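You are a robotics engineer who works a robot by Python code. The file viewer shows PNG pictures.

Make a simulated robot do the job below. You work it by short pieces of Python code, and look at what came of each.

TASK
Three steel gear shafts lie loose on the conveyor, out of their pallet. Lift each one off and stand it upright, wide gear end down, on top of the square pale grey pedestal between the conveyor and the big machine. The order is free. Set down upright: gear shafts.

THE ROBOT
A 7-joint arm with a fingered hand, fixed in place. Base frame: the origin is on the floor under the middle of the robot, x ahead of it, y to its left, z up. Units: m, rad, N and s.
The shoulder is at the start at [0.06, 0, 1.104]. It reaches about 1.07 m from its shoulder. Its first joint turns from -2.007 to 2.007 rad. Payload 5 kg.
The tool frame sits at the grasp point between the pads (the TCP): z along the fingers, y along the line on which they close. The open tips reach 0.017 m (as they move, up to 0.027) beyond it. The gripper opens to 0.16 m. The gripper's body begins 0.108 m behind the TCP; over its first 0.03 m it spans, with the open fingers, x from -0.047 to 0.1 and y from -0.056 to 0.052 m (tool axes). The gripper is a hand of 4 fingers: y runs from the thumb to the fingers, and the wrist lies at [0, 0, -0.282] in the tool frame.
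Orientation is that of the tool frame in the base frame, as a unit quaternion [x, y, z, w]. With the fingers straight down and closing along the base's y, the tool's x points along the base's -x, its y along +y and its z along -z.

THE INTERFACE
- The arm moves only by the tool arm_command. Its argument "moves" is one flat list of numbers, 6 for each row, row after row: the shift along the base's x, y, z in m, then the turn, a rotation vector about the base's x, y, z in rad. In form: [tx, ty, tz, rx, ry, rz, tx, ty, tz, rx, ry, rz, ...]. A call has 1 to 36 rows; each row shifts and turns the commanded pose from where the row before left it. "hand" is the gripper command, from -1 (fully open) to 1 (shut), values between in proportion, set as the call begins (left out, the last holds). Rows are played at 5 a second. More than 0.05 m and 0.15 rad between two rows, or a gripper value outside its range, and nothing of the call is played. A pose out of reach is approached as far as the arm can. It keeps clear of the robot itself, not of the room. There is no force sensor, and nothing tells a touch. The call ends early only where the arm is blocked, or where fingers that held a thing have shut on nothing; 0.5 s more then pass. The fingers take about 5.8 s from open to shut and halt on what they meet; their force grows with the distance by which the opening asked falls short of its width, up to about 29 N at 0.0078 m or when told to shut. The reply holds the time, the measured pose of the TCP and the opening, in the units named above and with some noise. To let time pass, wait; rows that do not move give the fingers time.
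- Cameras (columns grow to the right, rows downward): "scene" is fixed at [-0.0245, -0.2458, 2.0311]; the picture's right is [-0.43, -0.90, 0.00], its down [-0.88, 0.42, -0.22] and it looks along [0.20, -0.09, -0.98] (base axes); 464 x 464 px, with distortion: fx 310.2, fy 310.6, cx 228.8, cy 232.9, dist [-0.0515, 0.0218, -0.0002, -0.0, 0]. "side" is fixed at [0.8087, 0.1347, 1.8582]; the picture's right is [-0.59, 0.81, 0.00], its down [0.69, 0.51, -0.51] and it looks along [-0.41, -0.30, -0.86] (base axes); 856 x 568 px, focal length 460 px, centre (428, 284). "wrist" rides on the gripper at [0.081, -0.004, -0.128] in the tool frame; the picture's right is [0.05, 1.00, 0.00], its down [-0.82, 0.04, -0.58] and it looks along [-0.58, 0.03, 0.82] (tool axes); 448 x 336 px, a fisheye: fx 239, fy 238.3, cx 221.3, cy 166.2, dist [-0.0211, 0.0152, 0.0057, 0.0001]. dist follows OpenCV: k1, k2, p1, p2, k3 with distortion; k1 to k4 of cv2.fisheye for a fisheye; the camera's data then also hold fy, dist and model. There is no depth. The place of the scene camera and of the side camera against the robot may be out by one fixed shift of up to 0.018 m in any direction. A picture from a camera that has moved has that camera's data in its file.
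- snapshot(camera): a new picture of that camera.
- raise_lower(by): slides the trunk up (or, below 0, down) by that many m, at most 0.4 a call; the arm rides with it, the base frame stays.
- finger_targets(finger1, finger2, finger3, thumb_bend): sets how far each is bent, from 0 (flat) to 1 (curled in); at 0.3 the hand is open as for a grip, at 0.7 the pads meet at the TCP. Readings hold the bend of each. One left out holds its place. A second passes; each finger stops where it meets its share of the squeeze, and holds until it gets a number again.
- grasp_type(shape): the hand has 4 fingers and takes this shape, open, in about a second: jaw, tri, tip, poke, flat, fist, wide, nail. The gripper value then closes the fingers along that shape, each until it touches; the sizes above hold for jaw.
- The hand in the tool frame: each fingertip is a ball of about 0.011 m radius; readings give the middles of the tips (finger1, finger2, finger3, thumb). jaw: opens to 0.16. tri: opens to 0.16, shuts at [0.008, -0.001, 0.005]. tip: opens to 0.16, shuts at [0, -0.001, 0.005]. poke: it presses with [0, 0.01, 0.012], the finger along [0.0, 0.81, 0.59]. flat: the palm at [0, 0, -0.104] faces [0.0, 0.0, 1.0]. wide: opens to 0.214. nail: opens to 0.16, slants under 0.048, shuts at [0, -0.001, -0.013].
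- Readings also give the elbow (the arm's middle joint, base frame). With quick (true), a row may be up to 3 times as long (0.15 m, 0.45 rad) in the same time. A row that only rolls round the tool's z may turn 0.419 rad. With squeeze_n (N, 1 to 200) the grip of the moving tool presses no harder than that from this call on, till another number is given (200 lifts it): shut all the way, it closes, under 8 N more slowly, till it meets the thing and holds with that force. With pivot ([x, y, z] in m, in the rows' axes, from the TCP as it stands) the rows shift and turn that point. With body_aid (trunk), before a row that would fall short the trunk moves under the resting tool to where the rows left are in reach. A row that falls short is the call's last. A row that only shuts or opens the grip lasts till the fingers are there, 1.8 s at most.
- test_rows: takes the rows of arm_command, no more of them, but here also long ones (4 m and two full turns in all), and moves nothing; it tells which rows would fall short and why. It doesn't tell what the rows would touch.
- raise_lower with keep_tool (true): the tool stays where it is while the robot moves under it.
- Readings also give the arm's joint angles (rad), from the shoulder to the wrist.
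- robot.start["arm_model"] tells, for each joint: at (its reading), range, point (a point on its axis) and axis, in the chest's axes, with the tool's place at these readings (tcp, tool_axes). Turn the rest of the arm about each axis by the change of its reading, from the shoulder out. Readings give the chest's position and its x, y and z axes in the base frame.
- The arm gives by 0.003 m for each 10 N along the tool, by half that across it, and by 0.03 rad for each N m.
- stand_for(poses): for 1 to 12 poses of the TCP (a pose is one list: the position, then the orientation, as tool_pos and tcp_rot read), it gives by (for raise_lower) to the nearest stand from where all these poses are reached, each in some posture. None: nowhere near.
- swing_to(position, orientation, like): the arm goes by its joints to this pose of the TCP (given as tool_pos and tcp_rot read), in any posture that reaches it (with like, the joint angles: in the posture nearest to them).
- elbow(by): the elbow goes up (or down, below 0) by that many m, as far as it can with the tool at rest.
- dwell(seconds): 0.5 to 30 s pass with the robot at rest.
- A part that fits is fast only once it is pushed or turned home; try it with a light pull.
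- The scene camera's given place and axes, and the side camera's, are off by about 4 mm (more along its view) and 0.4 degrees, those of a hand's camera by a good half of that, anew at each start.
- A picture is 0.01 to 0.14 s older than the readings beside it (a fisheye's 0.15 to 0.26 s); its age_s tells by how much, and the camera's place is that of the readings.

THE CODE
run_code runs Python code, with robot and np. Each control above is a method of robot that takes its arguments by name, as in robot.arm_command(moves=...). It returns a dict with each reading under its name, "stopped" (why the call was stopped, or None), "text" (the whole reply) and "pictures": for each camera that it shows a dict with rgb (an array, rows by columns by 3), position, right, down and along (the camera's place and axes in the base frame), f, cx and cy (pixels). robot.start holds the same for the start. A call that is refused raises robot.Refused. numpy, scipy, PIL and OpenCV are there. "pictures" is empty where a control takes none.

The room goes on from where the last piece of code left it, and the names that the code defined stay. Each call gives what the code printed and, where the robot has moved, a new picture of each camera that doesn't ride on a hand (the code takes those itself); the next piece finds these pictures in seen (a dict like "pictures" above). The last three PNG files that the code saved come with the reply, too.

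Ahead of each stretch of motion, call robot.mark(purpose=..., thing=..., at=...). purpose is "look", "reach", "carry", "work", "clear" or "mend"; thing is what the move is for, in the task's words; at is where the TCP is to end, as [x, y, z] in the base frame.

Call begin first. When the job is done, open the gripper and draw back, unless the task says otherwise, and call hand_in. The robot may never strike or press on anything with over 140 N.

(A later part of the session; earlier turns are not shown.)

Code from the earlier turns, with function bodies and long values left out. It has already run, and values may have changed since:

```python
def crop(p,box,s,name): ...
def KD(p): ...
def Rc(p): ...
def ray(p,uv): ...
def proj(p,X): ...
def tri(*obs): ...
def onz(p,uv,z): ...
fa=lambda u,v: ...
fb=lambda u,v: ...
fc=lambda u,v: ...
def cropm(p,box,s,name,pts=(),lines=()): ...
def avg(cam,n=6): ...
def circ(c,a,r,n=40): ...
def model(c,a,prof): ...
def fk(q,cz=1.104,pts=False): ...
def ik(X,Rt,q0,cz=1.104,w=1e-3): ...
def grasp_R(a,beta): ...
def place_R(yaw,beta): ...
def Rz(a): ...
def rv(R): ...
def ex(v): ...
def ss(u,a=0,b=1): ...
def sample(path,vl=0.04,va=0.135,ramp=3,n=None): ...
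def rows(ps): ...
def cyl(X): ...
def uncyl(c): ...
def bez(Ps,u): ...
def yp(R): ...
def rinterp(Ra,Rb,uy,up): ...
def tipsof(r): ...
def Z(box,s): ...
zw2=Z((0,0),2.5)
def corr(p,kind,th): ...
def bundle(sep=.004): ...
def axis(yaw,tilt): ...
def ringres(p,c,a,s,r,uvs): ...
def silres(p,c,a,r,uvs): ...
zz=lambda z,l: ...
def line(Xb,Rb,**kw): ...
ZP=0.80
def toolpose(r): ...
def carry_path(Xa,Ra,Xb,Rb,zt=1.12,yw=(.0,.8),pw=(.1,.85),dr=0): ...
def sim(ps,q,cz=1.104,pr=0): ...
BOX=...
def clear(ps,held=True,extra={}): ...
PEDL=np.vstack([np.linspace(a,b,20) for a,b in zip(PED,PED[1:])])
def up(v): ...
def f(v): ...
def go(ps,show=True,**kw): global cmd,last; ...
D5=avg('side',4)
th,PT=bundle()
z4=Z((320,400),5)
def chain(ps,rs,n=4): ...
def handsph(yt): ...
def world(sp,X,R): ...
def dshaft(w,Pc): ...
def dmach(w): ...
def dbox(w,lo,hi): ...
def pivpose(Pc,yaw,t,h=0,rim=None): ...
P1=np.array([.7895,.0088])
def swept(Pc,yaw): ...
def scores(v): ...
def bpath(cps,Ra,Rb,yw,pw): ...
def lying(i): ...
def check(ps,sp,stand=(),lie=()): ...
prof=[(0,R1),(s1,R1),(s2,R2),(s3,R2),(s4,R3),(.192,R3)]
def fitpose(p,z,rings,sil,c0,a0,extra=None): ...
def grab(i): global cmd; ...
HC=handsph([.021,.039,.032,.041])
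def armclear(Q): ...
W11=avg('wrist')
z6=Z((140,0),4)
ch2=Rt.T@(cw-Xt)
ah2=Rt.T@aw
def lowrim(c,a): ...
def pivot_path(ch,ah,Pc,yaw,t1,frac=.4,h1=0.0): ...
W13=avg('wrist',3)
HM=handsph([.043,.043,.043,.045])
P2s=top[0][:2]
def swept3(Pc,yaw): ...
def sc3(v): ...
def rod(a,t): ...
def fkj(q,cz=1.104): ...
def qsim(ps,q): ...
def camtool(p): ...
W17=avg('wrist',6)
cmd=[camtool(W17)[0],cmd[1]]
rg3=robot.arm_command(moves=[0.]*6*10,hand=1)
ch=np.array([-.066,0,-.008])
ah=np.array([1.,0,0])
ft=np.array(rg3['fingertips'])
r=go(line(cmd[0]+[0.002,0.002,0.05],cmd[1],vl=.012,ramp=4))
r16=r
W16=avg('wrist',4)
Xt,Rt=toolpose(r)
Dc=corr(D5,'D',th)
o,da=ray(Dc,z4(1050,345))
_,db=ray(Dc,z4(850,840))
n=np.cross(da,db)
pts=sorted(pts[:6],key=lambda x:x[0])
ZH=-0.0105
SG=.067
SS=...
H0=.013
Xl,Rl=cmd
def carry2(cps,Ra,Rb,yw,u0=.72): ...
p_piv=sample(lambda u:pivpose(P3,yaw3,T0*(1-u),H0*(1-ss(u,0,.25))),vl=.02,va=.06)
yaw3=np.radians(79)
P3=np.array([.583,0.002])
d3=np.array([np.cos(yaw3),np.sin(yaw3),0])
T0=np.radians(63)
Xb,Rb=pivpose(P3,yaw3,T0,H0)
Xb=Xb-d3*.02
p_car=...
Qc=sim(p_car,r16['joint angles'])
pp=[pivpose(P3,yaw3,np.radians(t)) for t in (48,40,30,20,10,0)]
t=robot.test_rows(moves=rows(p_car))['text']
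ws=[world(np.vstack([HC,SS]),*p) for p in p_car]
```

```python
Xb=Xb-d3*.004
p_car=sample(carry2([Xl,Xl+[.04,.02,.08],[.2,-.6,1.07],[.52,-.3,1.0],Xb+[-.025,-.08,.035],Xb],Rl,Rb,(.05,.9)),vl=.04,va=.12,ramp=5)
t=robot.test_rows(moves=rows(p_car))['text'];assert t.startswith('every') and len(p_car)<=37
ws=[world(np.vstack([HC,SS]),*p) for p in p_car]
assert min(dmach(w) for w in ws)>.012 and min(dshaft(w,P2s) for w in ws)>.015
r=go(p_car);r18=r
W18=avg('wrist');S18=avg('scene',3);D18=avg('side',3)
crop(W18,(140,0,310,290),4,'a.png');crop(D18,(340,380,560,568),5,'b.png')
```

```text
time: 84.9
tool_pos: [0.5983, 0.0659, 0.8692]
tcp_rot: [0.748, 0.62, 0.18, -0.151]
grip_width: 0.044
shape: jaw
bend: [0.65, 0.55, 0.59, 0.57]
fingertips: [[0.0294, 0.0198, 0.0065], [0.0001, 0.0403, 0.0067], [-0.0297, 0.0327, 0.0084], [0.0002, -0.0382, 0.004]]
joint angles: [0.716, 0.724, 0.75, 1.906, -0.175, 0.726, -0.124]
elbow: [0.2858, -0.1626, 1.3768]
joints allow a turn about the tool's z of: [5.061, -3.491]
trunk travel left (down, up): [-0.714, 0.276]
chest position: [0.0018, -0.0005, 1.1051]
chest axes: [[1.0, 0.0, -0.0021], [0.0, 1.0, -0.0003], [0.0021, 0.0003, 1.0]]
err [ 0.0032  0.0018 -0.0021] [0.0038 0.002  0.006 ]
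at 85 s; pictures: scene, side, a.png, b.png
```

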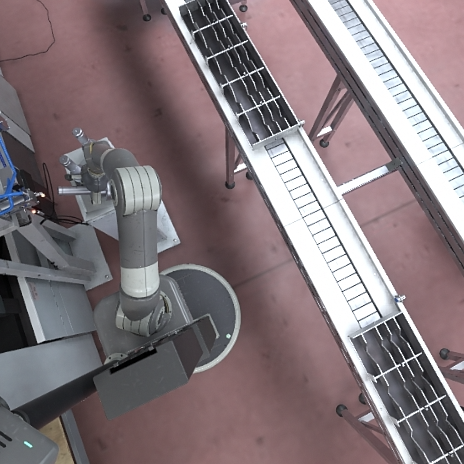

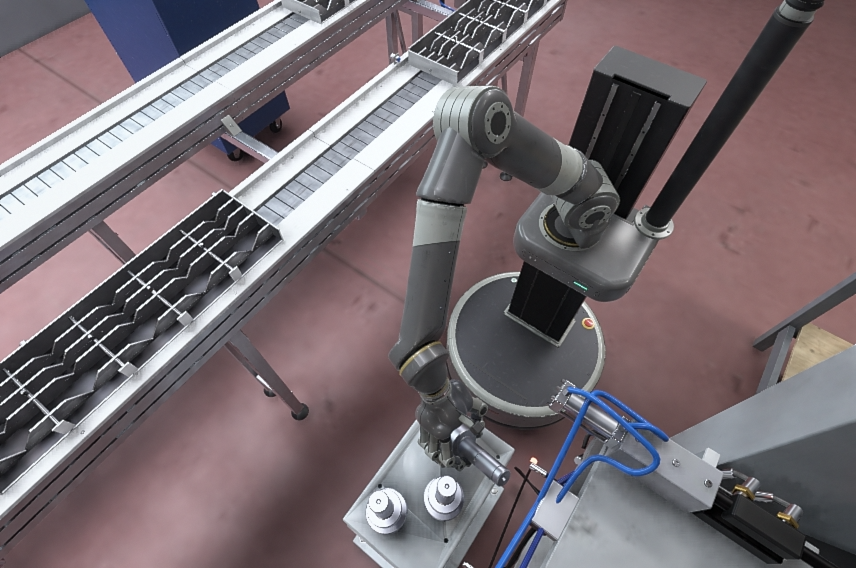

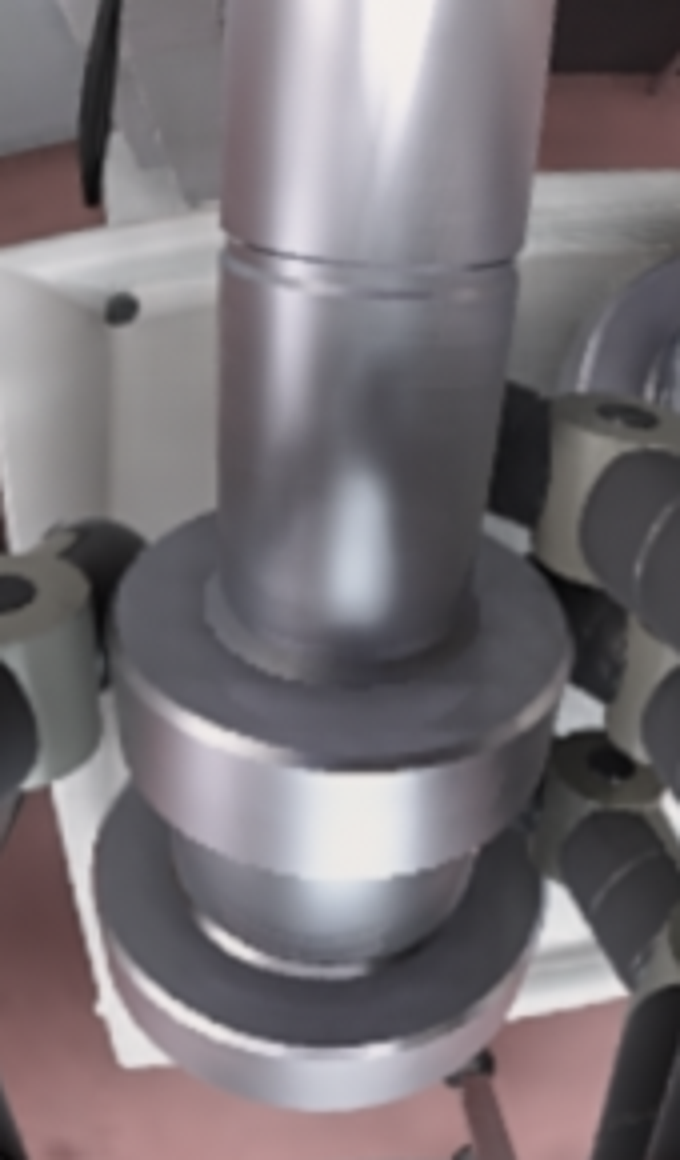

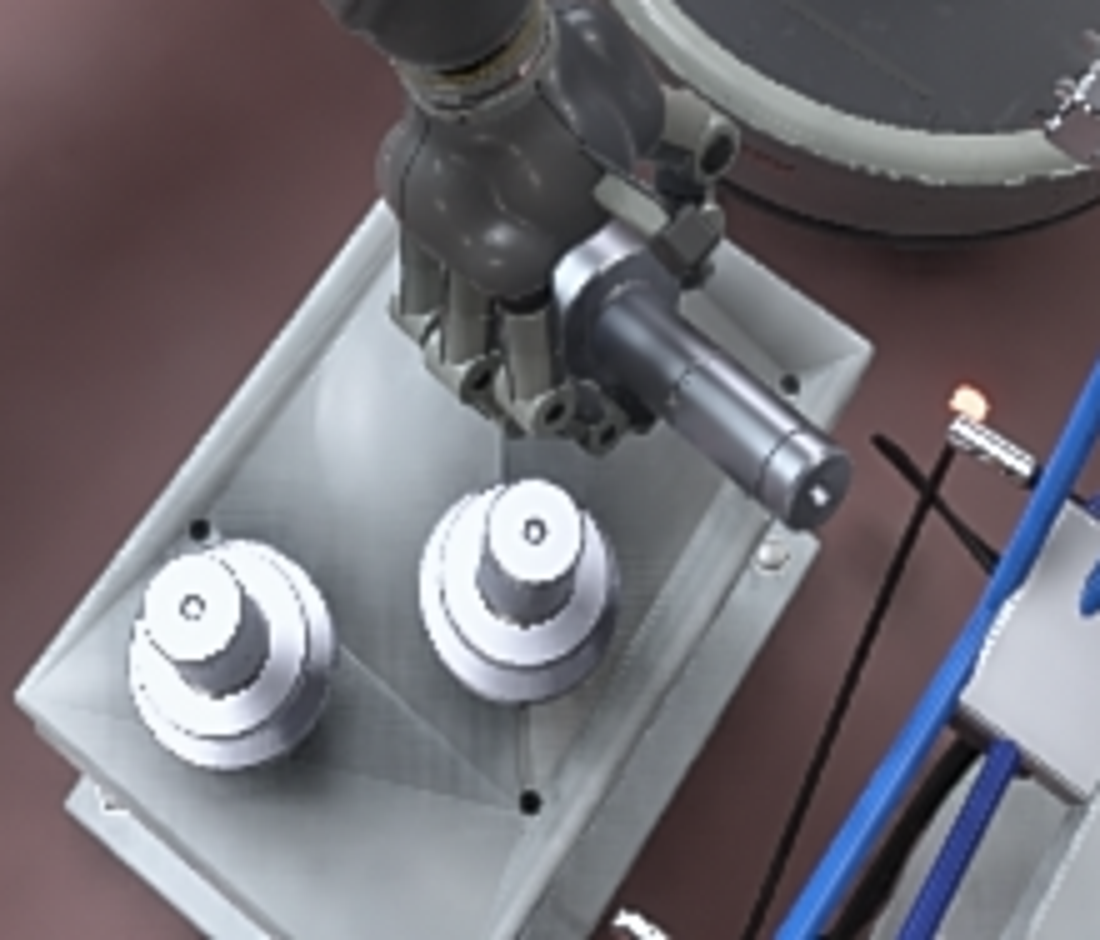

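```python
Wc=corr(W18,'W',th);Dc=corr(D18,'D',th);Xt,Rt=camtool(W18);print(Xt)
rings={0:[(130,1015),(185,1072),(250,1101),(325,1111),(410,1095),(485,1035)],1:[(94,885),(115,955),(180,1017),(260,1047),(340,1052),(430,1030),(510,965),(543,885),(125,795)],
2:[(175,828),(240,865),(335,879),(420,870),(485,840)],3:[(112,635),(140,700),(215,750),(335,770),(440,759),(530,715),(571,650),(550,582),(495,540),(205,515),(142,555)],4:[(223,248),(290,273),(380,284),(460,283),(518,265)]}
sil=[(224,20),(221,150),(219,330),(217,480),(556,20),(536,150),(510,340),(487,490)]
cw,aw=fitpose(Wc,z6,rings,sil,Xt+Rt@ch2,Rt@ah2,lambda c,a:2*(proj(Dc,c+a*.192)[0]-Z((340,380),5)(819,492)))
ch3=Rt.T@(cw-Xt);ah3=Rt.T@aw;print(ch3,ah3,'axis at x=0',ch3-ah3*ch3[0]/ah3[0])
print('rim',lowrim(cw,aw),'tilt',np.degrees(np.arccos(aw[2])),'yaw',np.degrees(np.arctan2(aw[1],aw[0])))
print('hole',tri((Wc,z6(121,309)),(Dc,Z((340,380),5)(790,384))),onz(Wc,z6(121,309),ZP),PT['p1'],'corner',onz(Wc,z6(120,1066),ZP))
cmd=[Xt,Rt]
P3=np.array([.586,.006])
pA=sample(pivot_path(ch3,ah3,P3,yaw3,np.radians(23),frac=.45),vl=.02,va=.05,ramp=2)
Q=sim(pA,r18['joint angles'])
SS3=chain([ch3+ah3*.085,ch3+ah3*.18],[.018,.02],8)
check(pA,np.vstack([HC,SS3]),[P1,P2s]);print(robot.test_rows(moves=rows(pA))['text'])
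for X,R in pA: print(X,lowrim(X+R@ch3,R@ah3),np.degrees(np.arccos((R@ah3)[2])).round(1))
```

```text
[0.5981 0.0653 0.8697]
fit 52.3692151033509 46 [0.5876 0.0037 0.8458] [0.1687 0.844  0.5092]
[-0.0665  0.0012 -0.0076] [ 0.9984  0.0079 -0.0559] axis at x=0 [ 0.      0.0017 -0.0113]
rim [0.5918 0.0246 0.8097] tilt 59.39176292353903 yaw 78.69741373633592
hole (array([0.5614, 0.1379, 0.802 ]), [array([-0., -0.]), array([-0.,  0.])]) [0.5611 0.1384 0.8   ] [0.5601 0.1382 0.7968] corner [ 0.5264 -0.0539  0.8   ]
n 14 max dq [0.05 0.04 0.03 0.01 0.02 0.03 0.04] min|q6| 0.71 minq4 1.84 err 0.0
{'conv': (0.276, 14), 'palA': (0.287, 14), 'palB': (0.847, 14), 'ped': (0.032, 14), 'mach': (0.019, 0), 'stand0': (0.094, 6), 'stand1': (0.019, 5)}
every row is in reach
fingertips at the last pose, as now bent (base frame): [[0.612, 0.06, 0.899], [0.63, 0.043, 0.872], [0.62, 0.032, 0.845], [0.553, 0.055, 0.873]]
[0.5981 0.0653 0.8697] [0.5918 0.0246 0.8097] 59.4
[0.5979 0.0643 0.8705] [0.5918 0.0251 0.8095] 58.0
[0.5976 0.0646 0.8709] [0.5922 0.0283 0.8081] 55.2
[0.5975 0.0667 0.8704] [0.5927 0.0335 0.8059] 52.4
[0.5975 0.0693 0.8696] [0.5933 0.0392 0.8034] 49.6
[0.5973 0.071  0.8688] [0.5938 0.0442 0.8013] 46.8
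[0.597  0.0706 0.8689] [0.5941 0.047  0.8001] 44.0
[0.5963 0.0675 0.8698] [0.5941 0.0472 0.8   ] 41.2
[0.5957 0.0641 0.8707] [0.5941 0.0472 0.8   ] 38.4
[0.595  0.0607 0.8715] [0.5941 0.0472 0.8   ] 35.6
[0.5943 0.0573 0.8721] [0.5941 0.0472 0.8   ] 32.8
[0.5936 0.0538 0.8725] [0.5941 0.0472 0.8   ] 30.0
[0.5929 0.0503 0.8727] [0.594  0.0472 0.8   ] 27.2
[0.5922 0.0468 0.8727] [0.594  0.0472 0.8   ] 24.4
[0.5919 0.0451 0.8727] [0.594  0.0472 0.8   ] 23.0
at 85 s; pictures: scene, side
```

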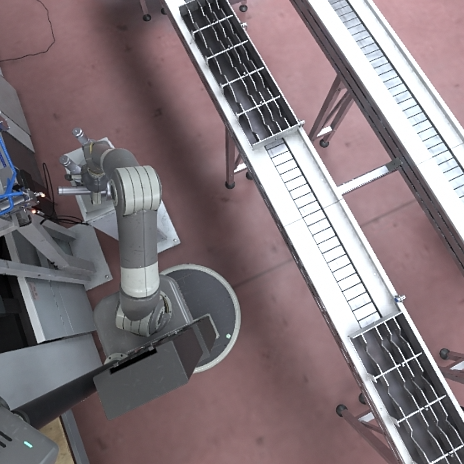

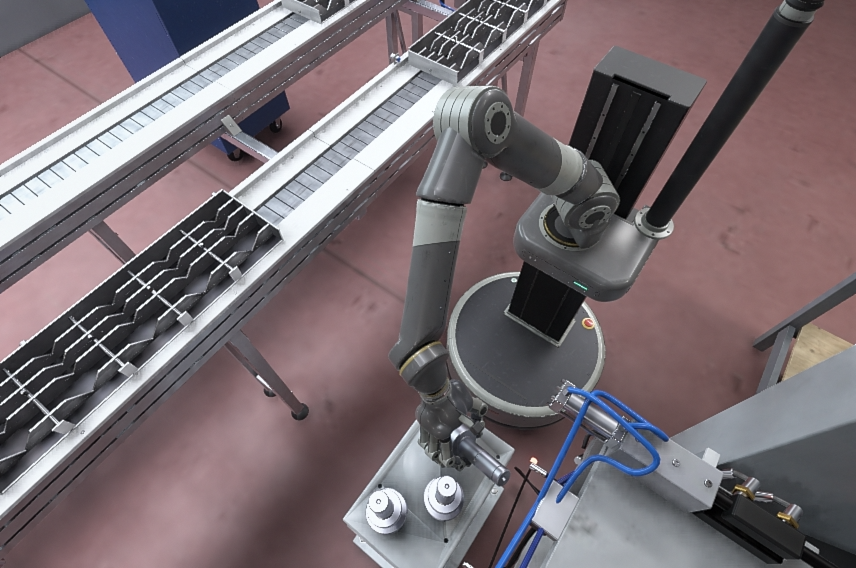

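```python
P3=np.array([.584,.006])
pA=sample(pivot_path(ch3,ah3,P3,yaw3,np.radians(25.5),frac=.45),vl=.02,va=.05,ramp=2)
r=go(pA);r19=r
W19=avg('wrist',2);W19=avg('wrist',4);S19=avg('scene',3);D19=avg('side',3)
Xt,Rt=camtool(W19);print(Xt)
L=model([*P3,ZP],[0,0,1],prof)+model([*P2s,ZP],[0,0,1],prof)
cropm(corr(W19,'W',th),(0,0,448,336),2.5,'a.png');cropm(corr(D19,'D',th),(340,380,560,568),5,'b.png',(),L)
```

```text
time: 88.0
tool_pos: [0.5888, 0.0509, 0.881]
tcp_rot: [0.66, 0.552, 0.395, -0.322]
grip_width: 0.0122
shape: jaw
bend: [0.76, 0.7, 0.68, 0.68]
fingertips: [[0.0291, -0.0062, -0.0003], [0.0, 0.0132, 0.0036], [-0.0295, 0.0149, 0.0052], [-0.0002, -0.0068, -0.0046]]
joint angles: [1.155, 1.18, 1.019, 1.871, -0.045, 0.852, -0.62]
elbow: [0.2389, -0.321, 1.234]
joints allow a turn about the tool's z of: [5.411, -3.142]
trunk travel left (down, up): [-0.714, 0.276]
chest position: [0.0012, -0.001, 1.1058]
chest axes: [[1.0, 0.0006, -0.0004], [-0.0006, 1.0, -0.0004], [0.0004, 0.0004, 1.0]]
err [-0.0017  0.0027  0.0083] [-0.0011 -0.0038  0.0043]
[0.5902 0.05   0.8807]
at 88 s; pictures: scene, side, a.png, b.png
```

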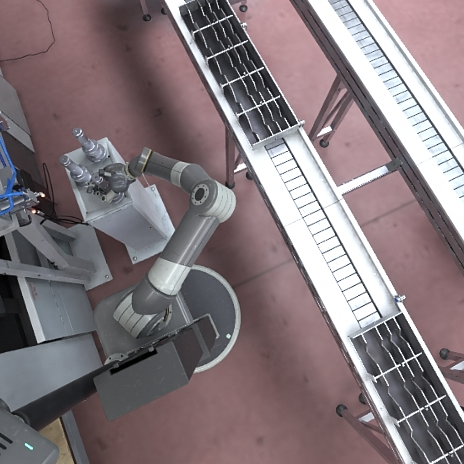

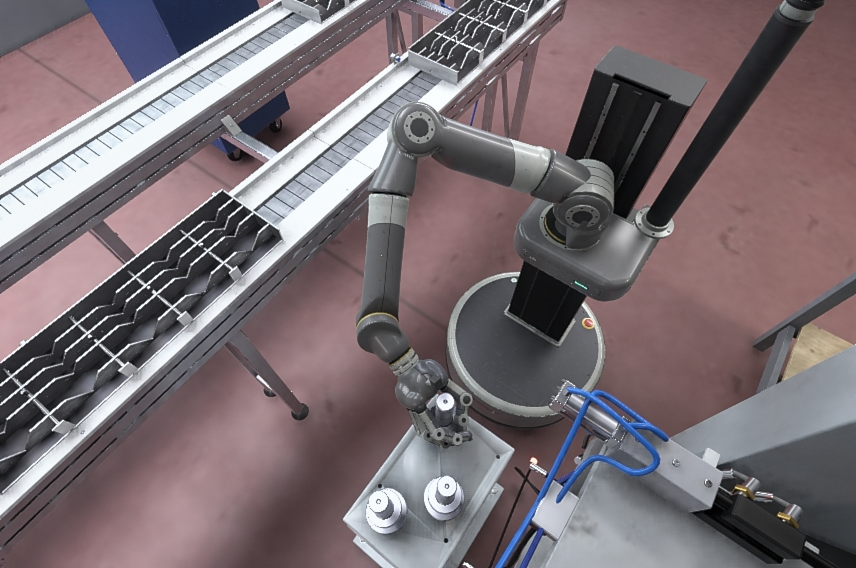

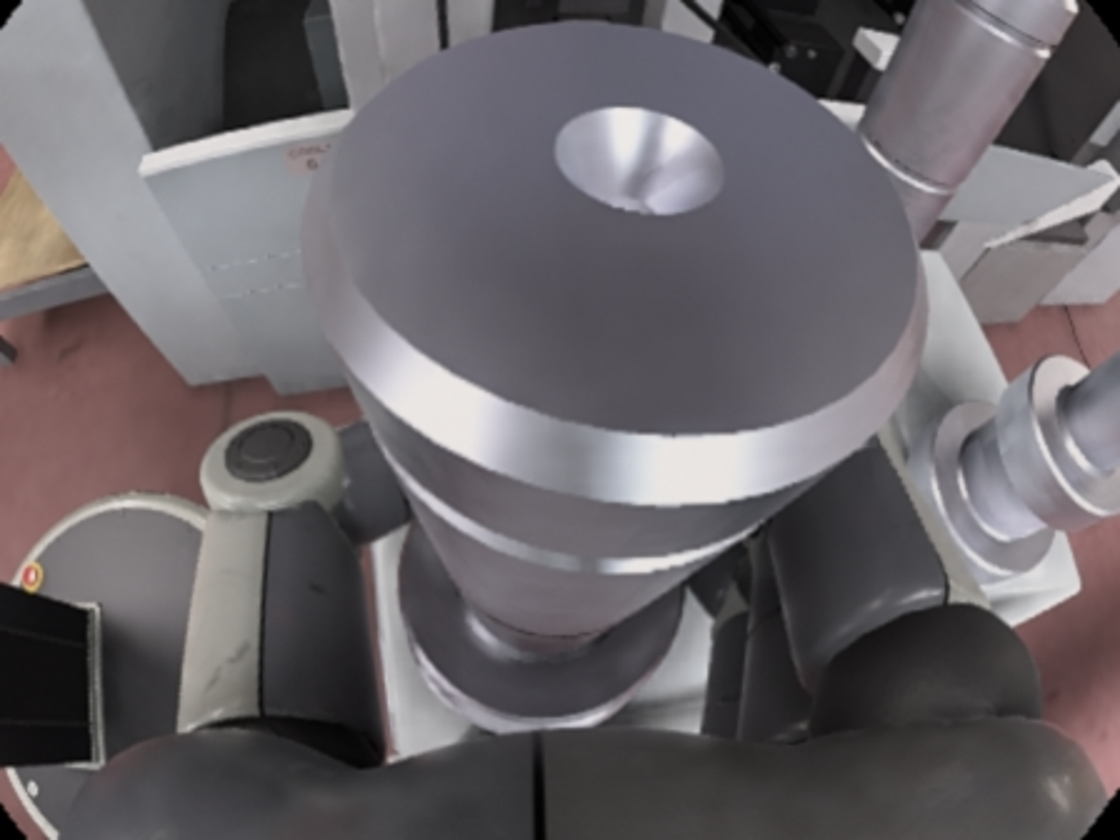

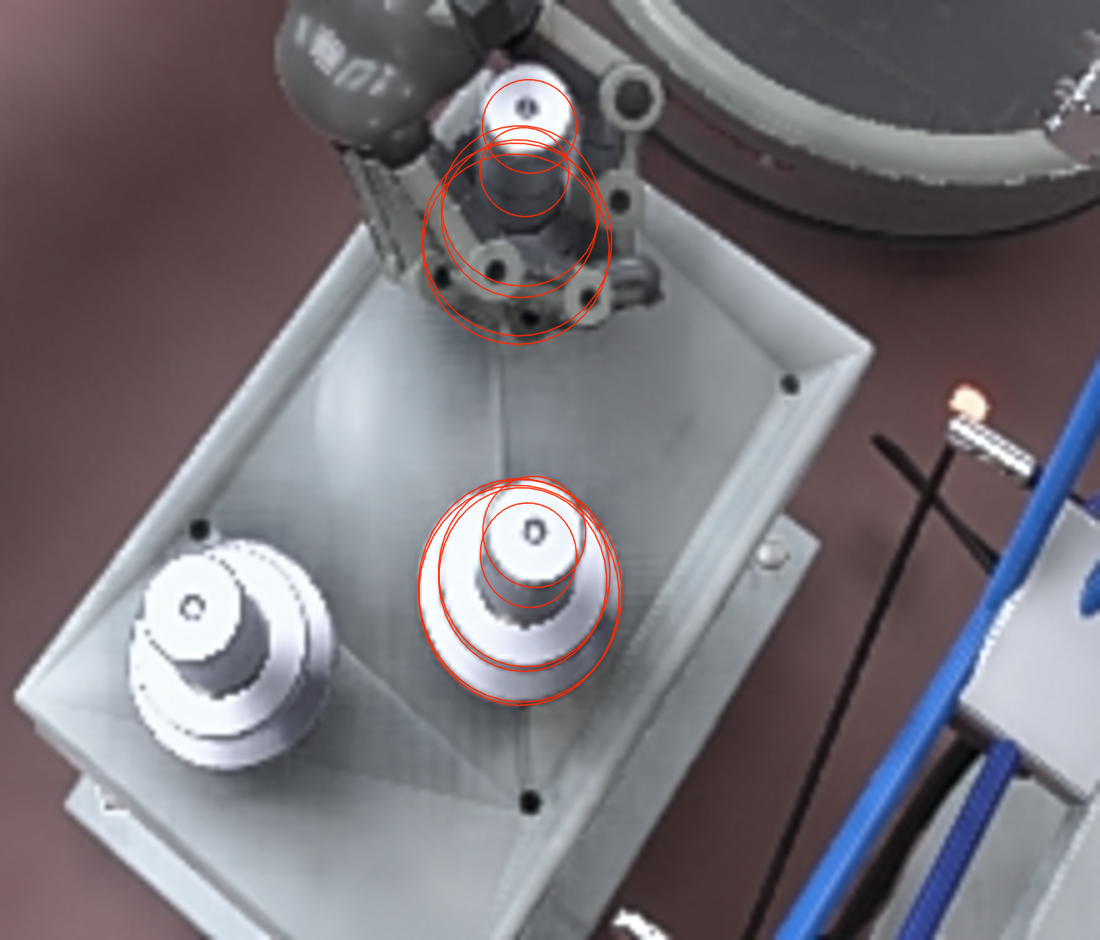

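```python
Wc=corr(W19,'W',th);Dc=corr(D19,'D',th)
top=tri((Wc,zw2(640,160)),(Dc,Z((340,380),5)(526,106)));print(top);top=top[0]
rings={1:[(412,645),(440,695),(490,728),(590,724),(632,695)],3:[(400,570),(410,635),(455,690),(530,717),(600,705),(655,665),(682,605)]}
sil=[(360,410),(410,505),(460,590),(800,500),(740,545),(650,600)]
cw,aw=fitpose(Wc,zw2,rings,sil,np.r_[P3,ZP],np.array([0,0,1.]),lambda c,a:(c+a*.1925-top)/.001)
print(Rt.T@(cw-Xt),Rt.T@aw)
P3s=cw[:2].copy()
Xm,Rm=Xt,Rt;Xc,Rcm=cmd
Xe=Xm+[0,-.003,.055]
ps=[(Xc,Rcm),(Xc+(Xm-Xc)*.7,Rcm),(Xm,Rcm)]+[(Xm+(Xe-Xm)*ss(u),Rcm) for u in np.linspace(0,1,9)[1:]]
check(ps[2:],HM,[P1,P2s,P3s])
```

```text
(array([0.5796, 0.0008, 0.9941]), [array([-4.4, -1.9]), array([-0.3,  0.1])])
fit 5.256014421783143 21 [0.5801 0.0024 0.8012] [-0.0007 -0.0087  1.    ]
[-0.0931 -0.0021 -0.0047] [ 0.8738  0.0141 -0.4861]
{'conv': (0.29, 0), 'palA': (0.299, 0), 'palB': (0.851, 0), 'ped': (0.041, 0), 'mach': (0.118, 3), 'stand0': (0.099, 0), 'stand1': (0.034, 0), 'stand2': (0.007, 0)}
at 88 s; pictures: none, as the robot has not moved
```

```python
Xf=np.array([.545,-.17,1.06])
robot.mark(purpose='clear',thing='third gear shaft',at=[float(x) for x in Xf])
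p2=sample(lambda u:(bez([Xe,Xe-d3*.05+[0,0,.09],Xf],u),Rcm),vl=.032,ramp=3)
check(p2,HM,[P1,P2s,P3s]);check(p2[3:],handsph([.091,.091,.091,.093]),[P1,P2s,P3s])
t=robot.test_rows(moves=rows(ps+p2[1:]))['text'];print(t);assert t.startswith('every')
Q=sim(ps+p2[1:],r19['joint angles'],pr=5)
Js=[fk(q,pts=True)[2] for q in Q]
dc=min(dbox(chain([J[1],J[3],J[5]],[.075,.08,.068],8),*BOX[k]) for J in Js for k in('conv','palA'));print('arm to conveyor',dc);assert dc>.05
r=go(ps,hand=0.1,show=False);assert not r['stopped'] and r['grip_width']>.06
r=go(p2,hand=-1);r20=r
W20=avg('wrist',2);W20=avg('wrist',4);S20=avg('scene',4);D20=avg('side',4)
L=sum([model([*p,ZP],[0,0,1],prof) for p in (P1,P2s,P3s)],[])
cropm(corr(W20,'W',th),(0,0,448,336),2.5,'a.png');cropm(corr(D20,'D',th),(330,370,540,568),5,'b.png',(),L+[PEDL]);crop(S20,(40,110,170,240),7,'c.png')
```

```text
{'conv': (0.219, 11), 'palA': (0.191, 11), 'palB': (0.772, 11), 'ped': (0.096, 0), 'mach': (0.12, 0), 'stand0': (0.108, 0), 'stand1': (0.042, 0), 'stand2': (0.015, 3)}
{'conv': (0.219, 8), 'palA': (0.191, 8), 'palB': (0.772, 8), 'ped': (0.141, 0), 'mach': (0.147, 0), 'stand0': (0.077, 0), 'stand1': (0.052, 0), 'stand2': (0.054, 0)}
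every row is in reach
fingertips at the last pose, as now bent (base frame): [[0.539, -0.155, 1.088], [0.556, -0.171, 1.061], [0.556, -0.184, 1.033], [0.536, -0.173, 1.064]]
0 [0.5903 0.0495 0.8783] [ 1.15  1.18  1.02  1.87 -0.04  0.86 -0.62] [ 0.239 -0.321  1.232] [ 0.543 -0.193  1.014]
5 [0.5902 0.0485 0.9082] [ 1.17  1.13  1.05  1.88 -0.03  0.89 -0.6 ] [ 0.231 -0.317  1.252] [ 0.543 -0.194  1.044]
10 [0.5893 0.0421 0.9441] [ 1.2   1.07  1.09  1.88 -0.02  0.94 -0.58] [ 0.217 -0.312  1.275] [ 0.542 -0.2    1.079]
15 [ 0.568  -0.0611  1.0266] [ 1.38  0.96  1.16  1.77 -0.14  1.3  -0.66] [ 0.156 -0.313  1.314] [ 0.521 -0.304  1.162]
20 [ 0.545 -0.17   1.06 ] [ 1.47  0.97  1.14  1.57 -0.31  1.64 -0.79] [ 0.13  -0.324  1.308] [ 0.498 -0.412  1.195]
n 21 max dq [0.04 0.03 0.02 0.05 0.05 0.09 0.04] min|q6| 0.85 minq4 1.57 err 0.0
arm to conveyor 0.183332367519835
err [-0.0018 -0.0005  0.0015] [-0.0096 -0.0011 -0.0046]
time: 93.1
tool_pos: [0.5422, -0.1716, 1.0625]
tcp_rot: [0.664, 0.55, 0.393, -0.318]
grip_width: 0.1598
shape: jaw
bend: [0.3, 0.3, 0.3, 0.3]
fingertips: [[0.0305, 0.0895, 0.0064], [-0.0003, 0.0898, 0.0053], [-0.03, 0.0911, 0.0055], [-0.0002, -0.0921, 0.0046]]
joint angles: [1.473, 0.956, 1.134, 1.574, -0.305, 1.642, -0.801]
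elbow: [0.1247, -0.3191, 1.3146]
joints allow a turn about the tool's z of: [5.236, -2.793]
trunk travel left (down, up): [-0.714, 0.276]
chest position: [-0.0006, 0.0002, 1.1043]
chest axes: [[1.0, 0.0, 0.0], [0.0, 1.0, 0.0001], [0.0, -0.0001, 1.0]]
err [-0.0028 -0.0016  0.0025] [-0.0096 -0.0011 -0.0046]
at 93 s; pictures: scene, side, a.png, b.png, c.png
```

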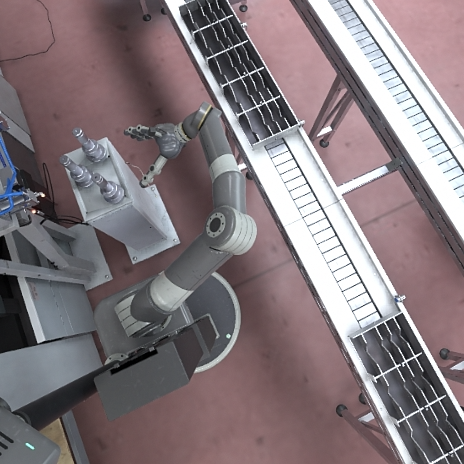

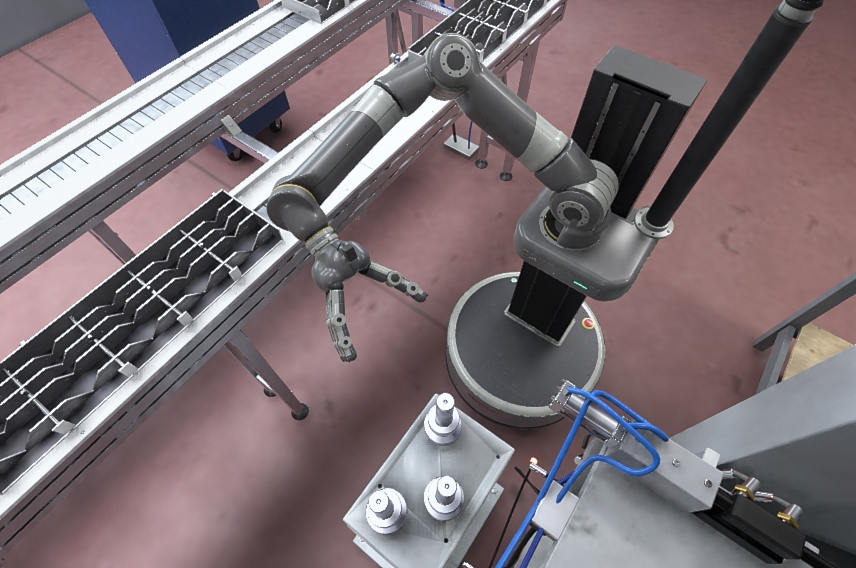

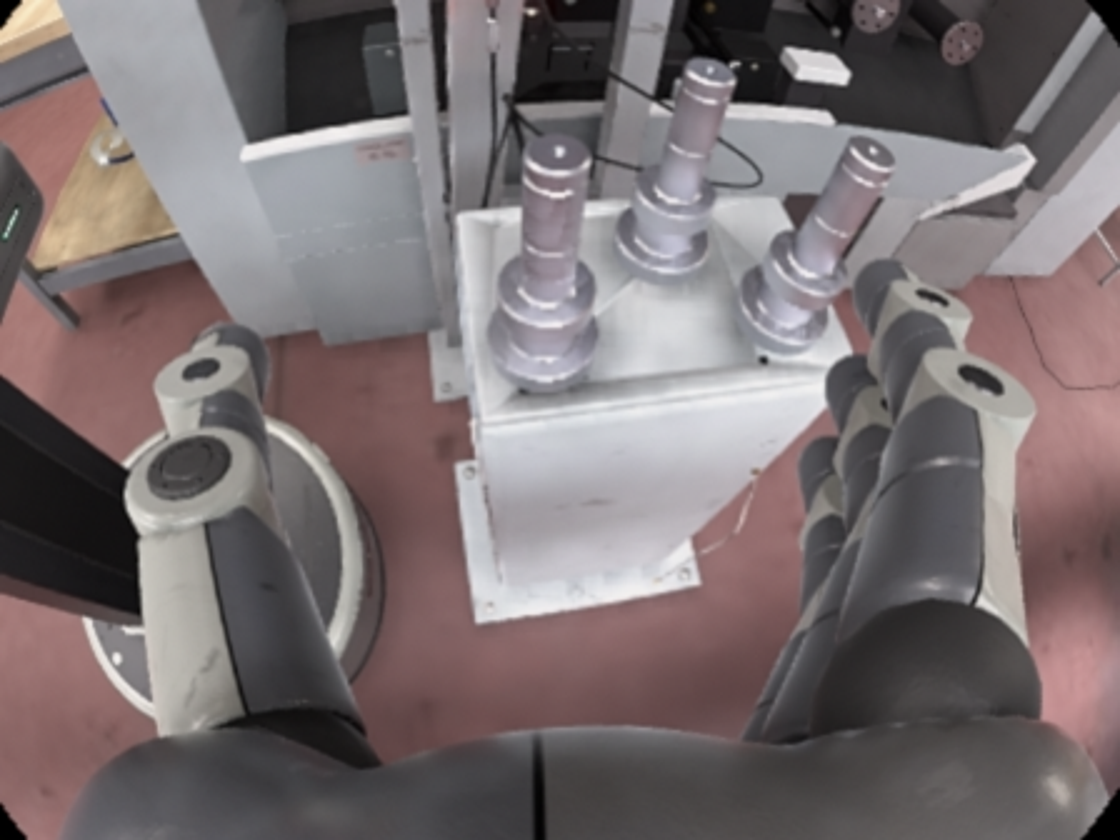

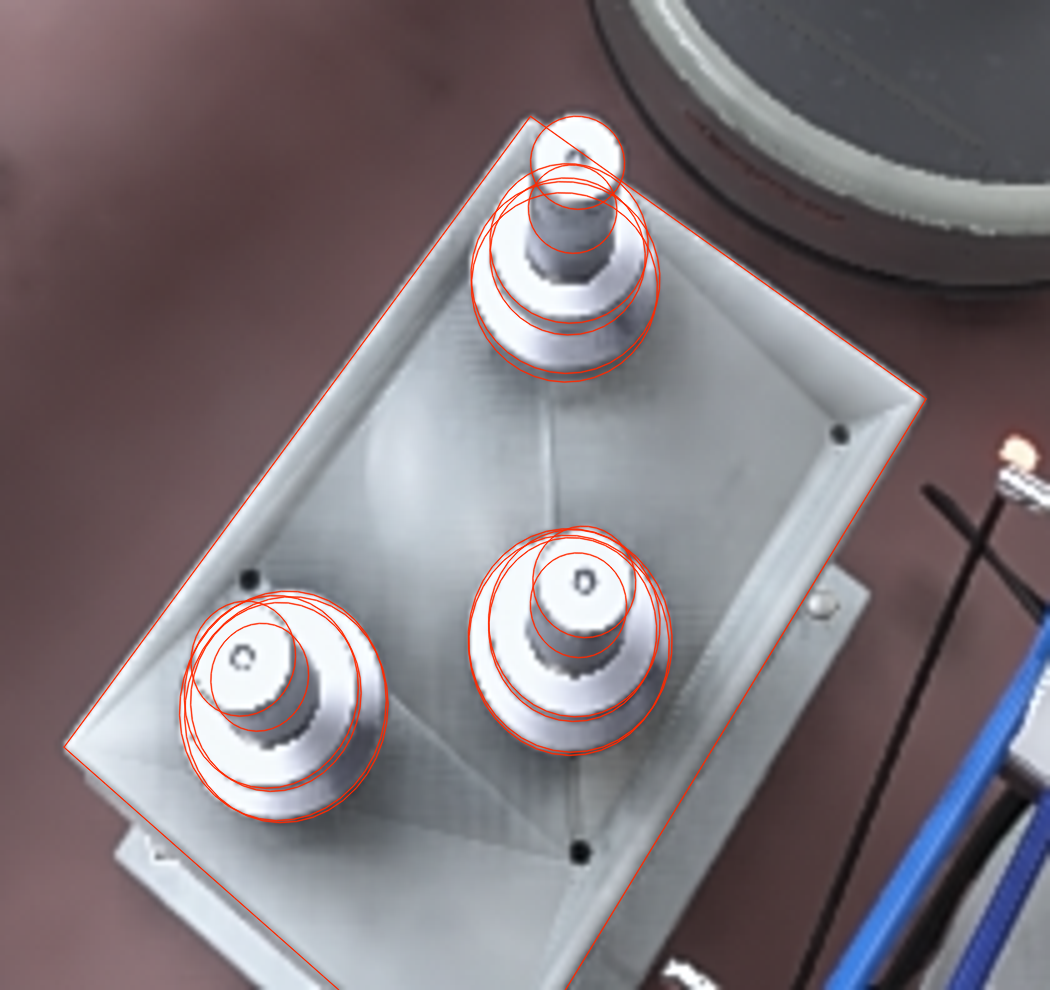

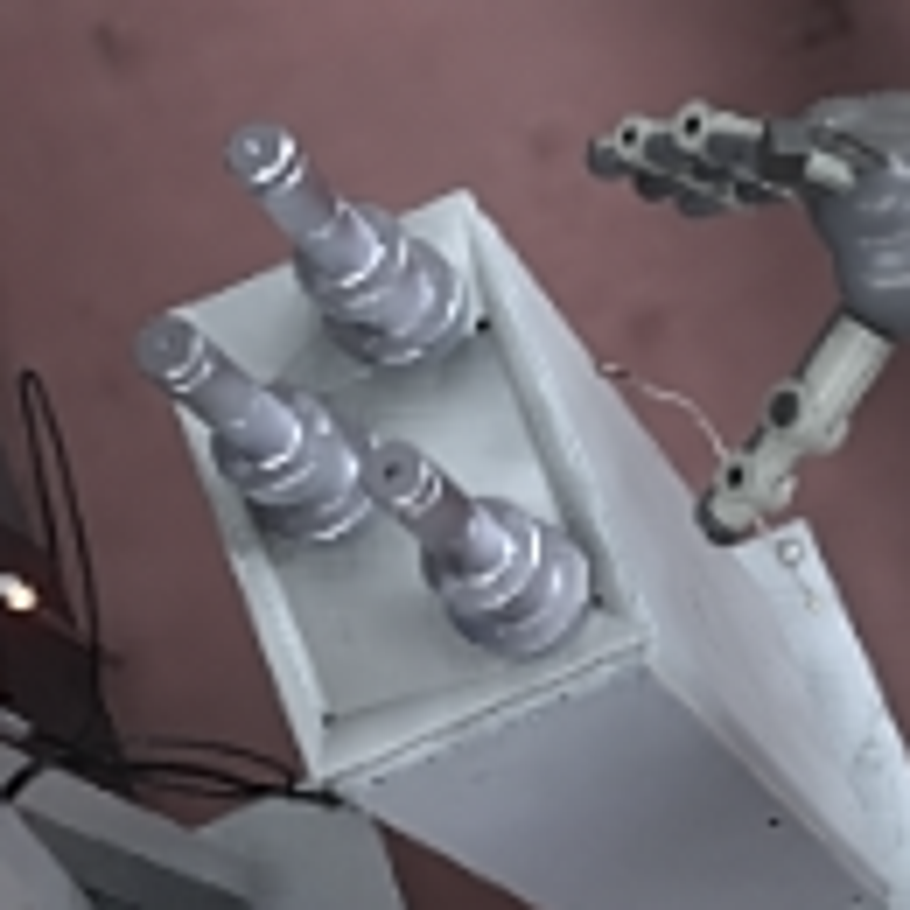

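Request:
hand_in()

```text
Handed in.
```

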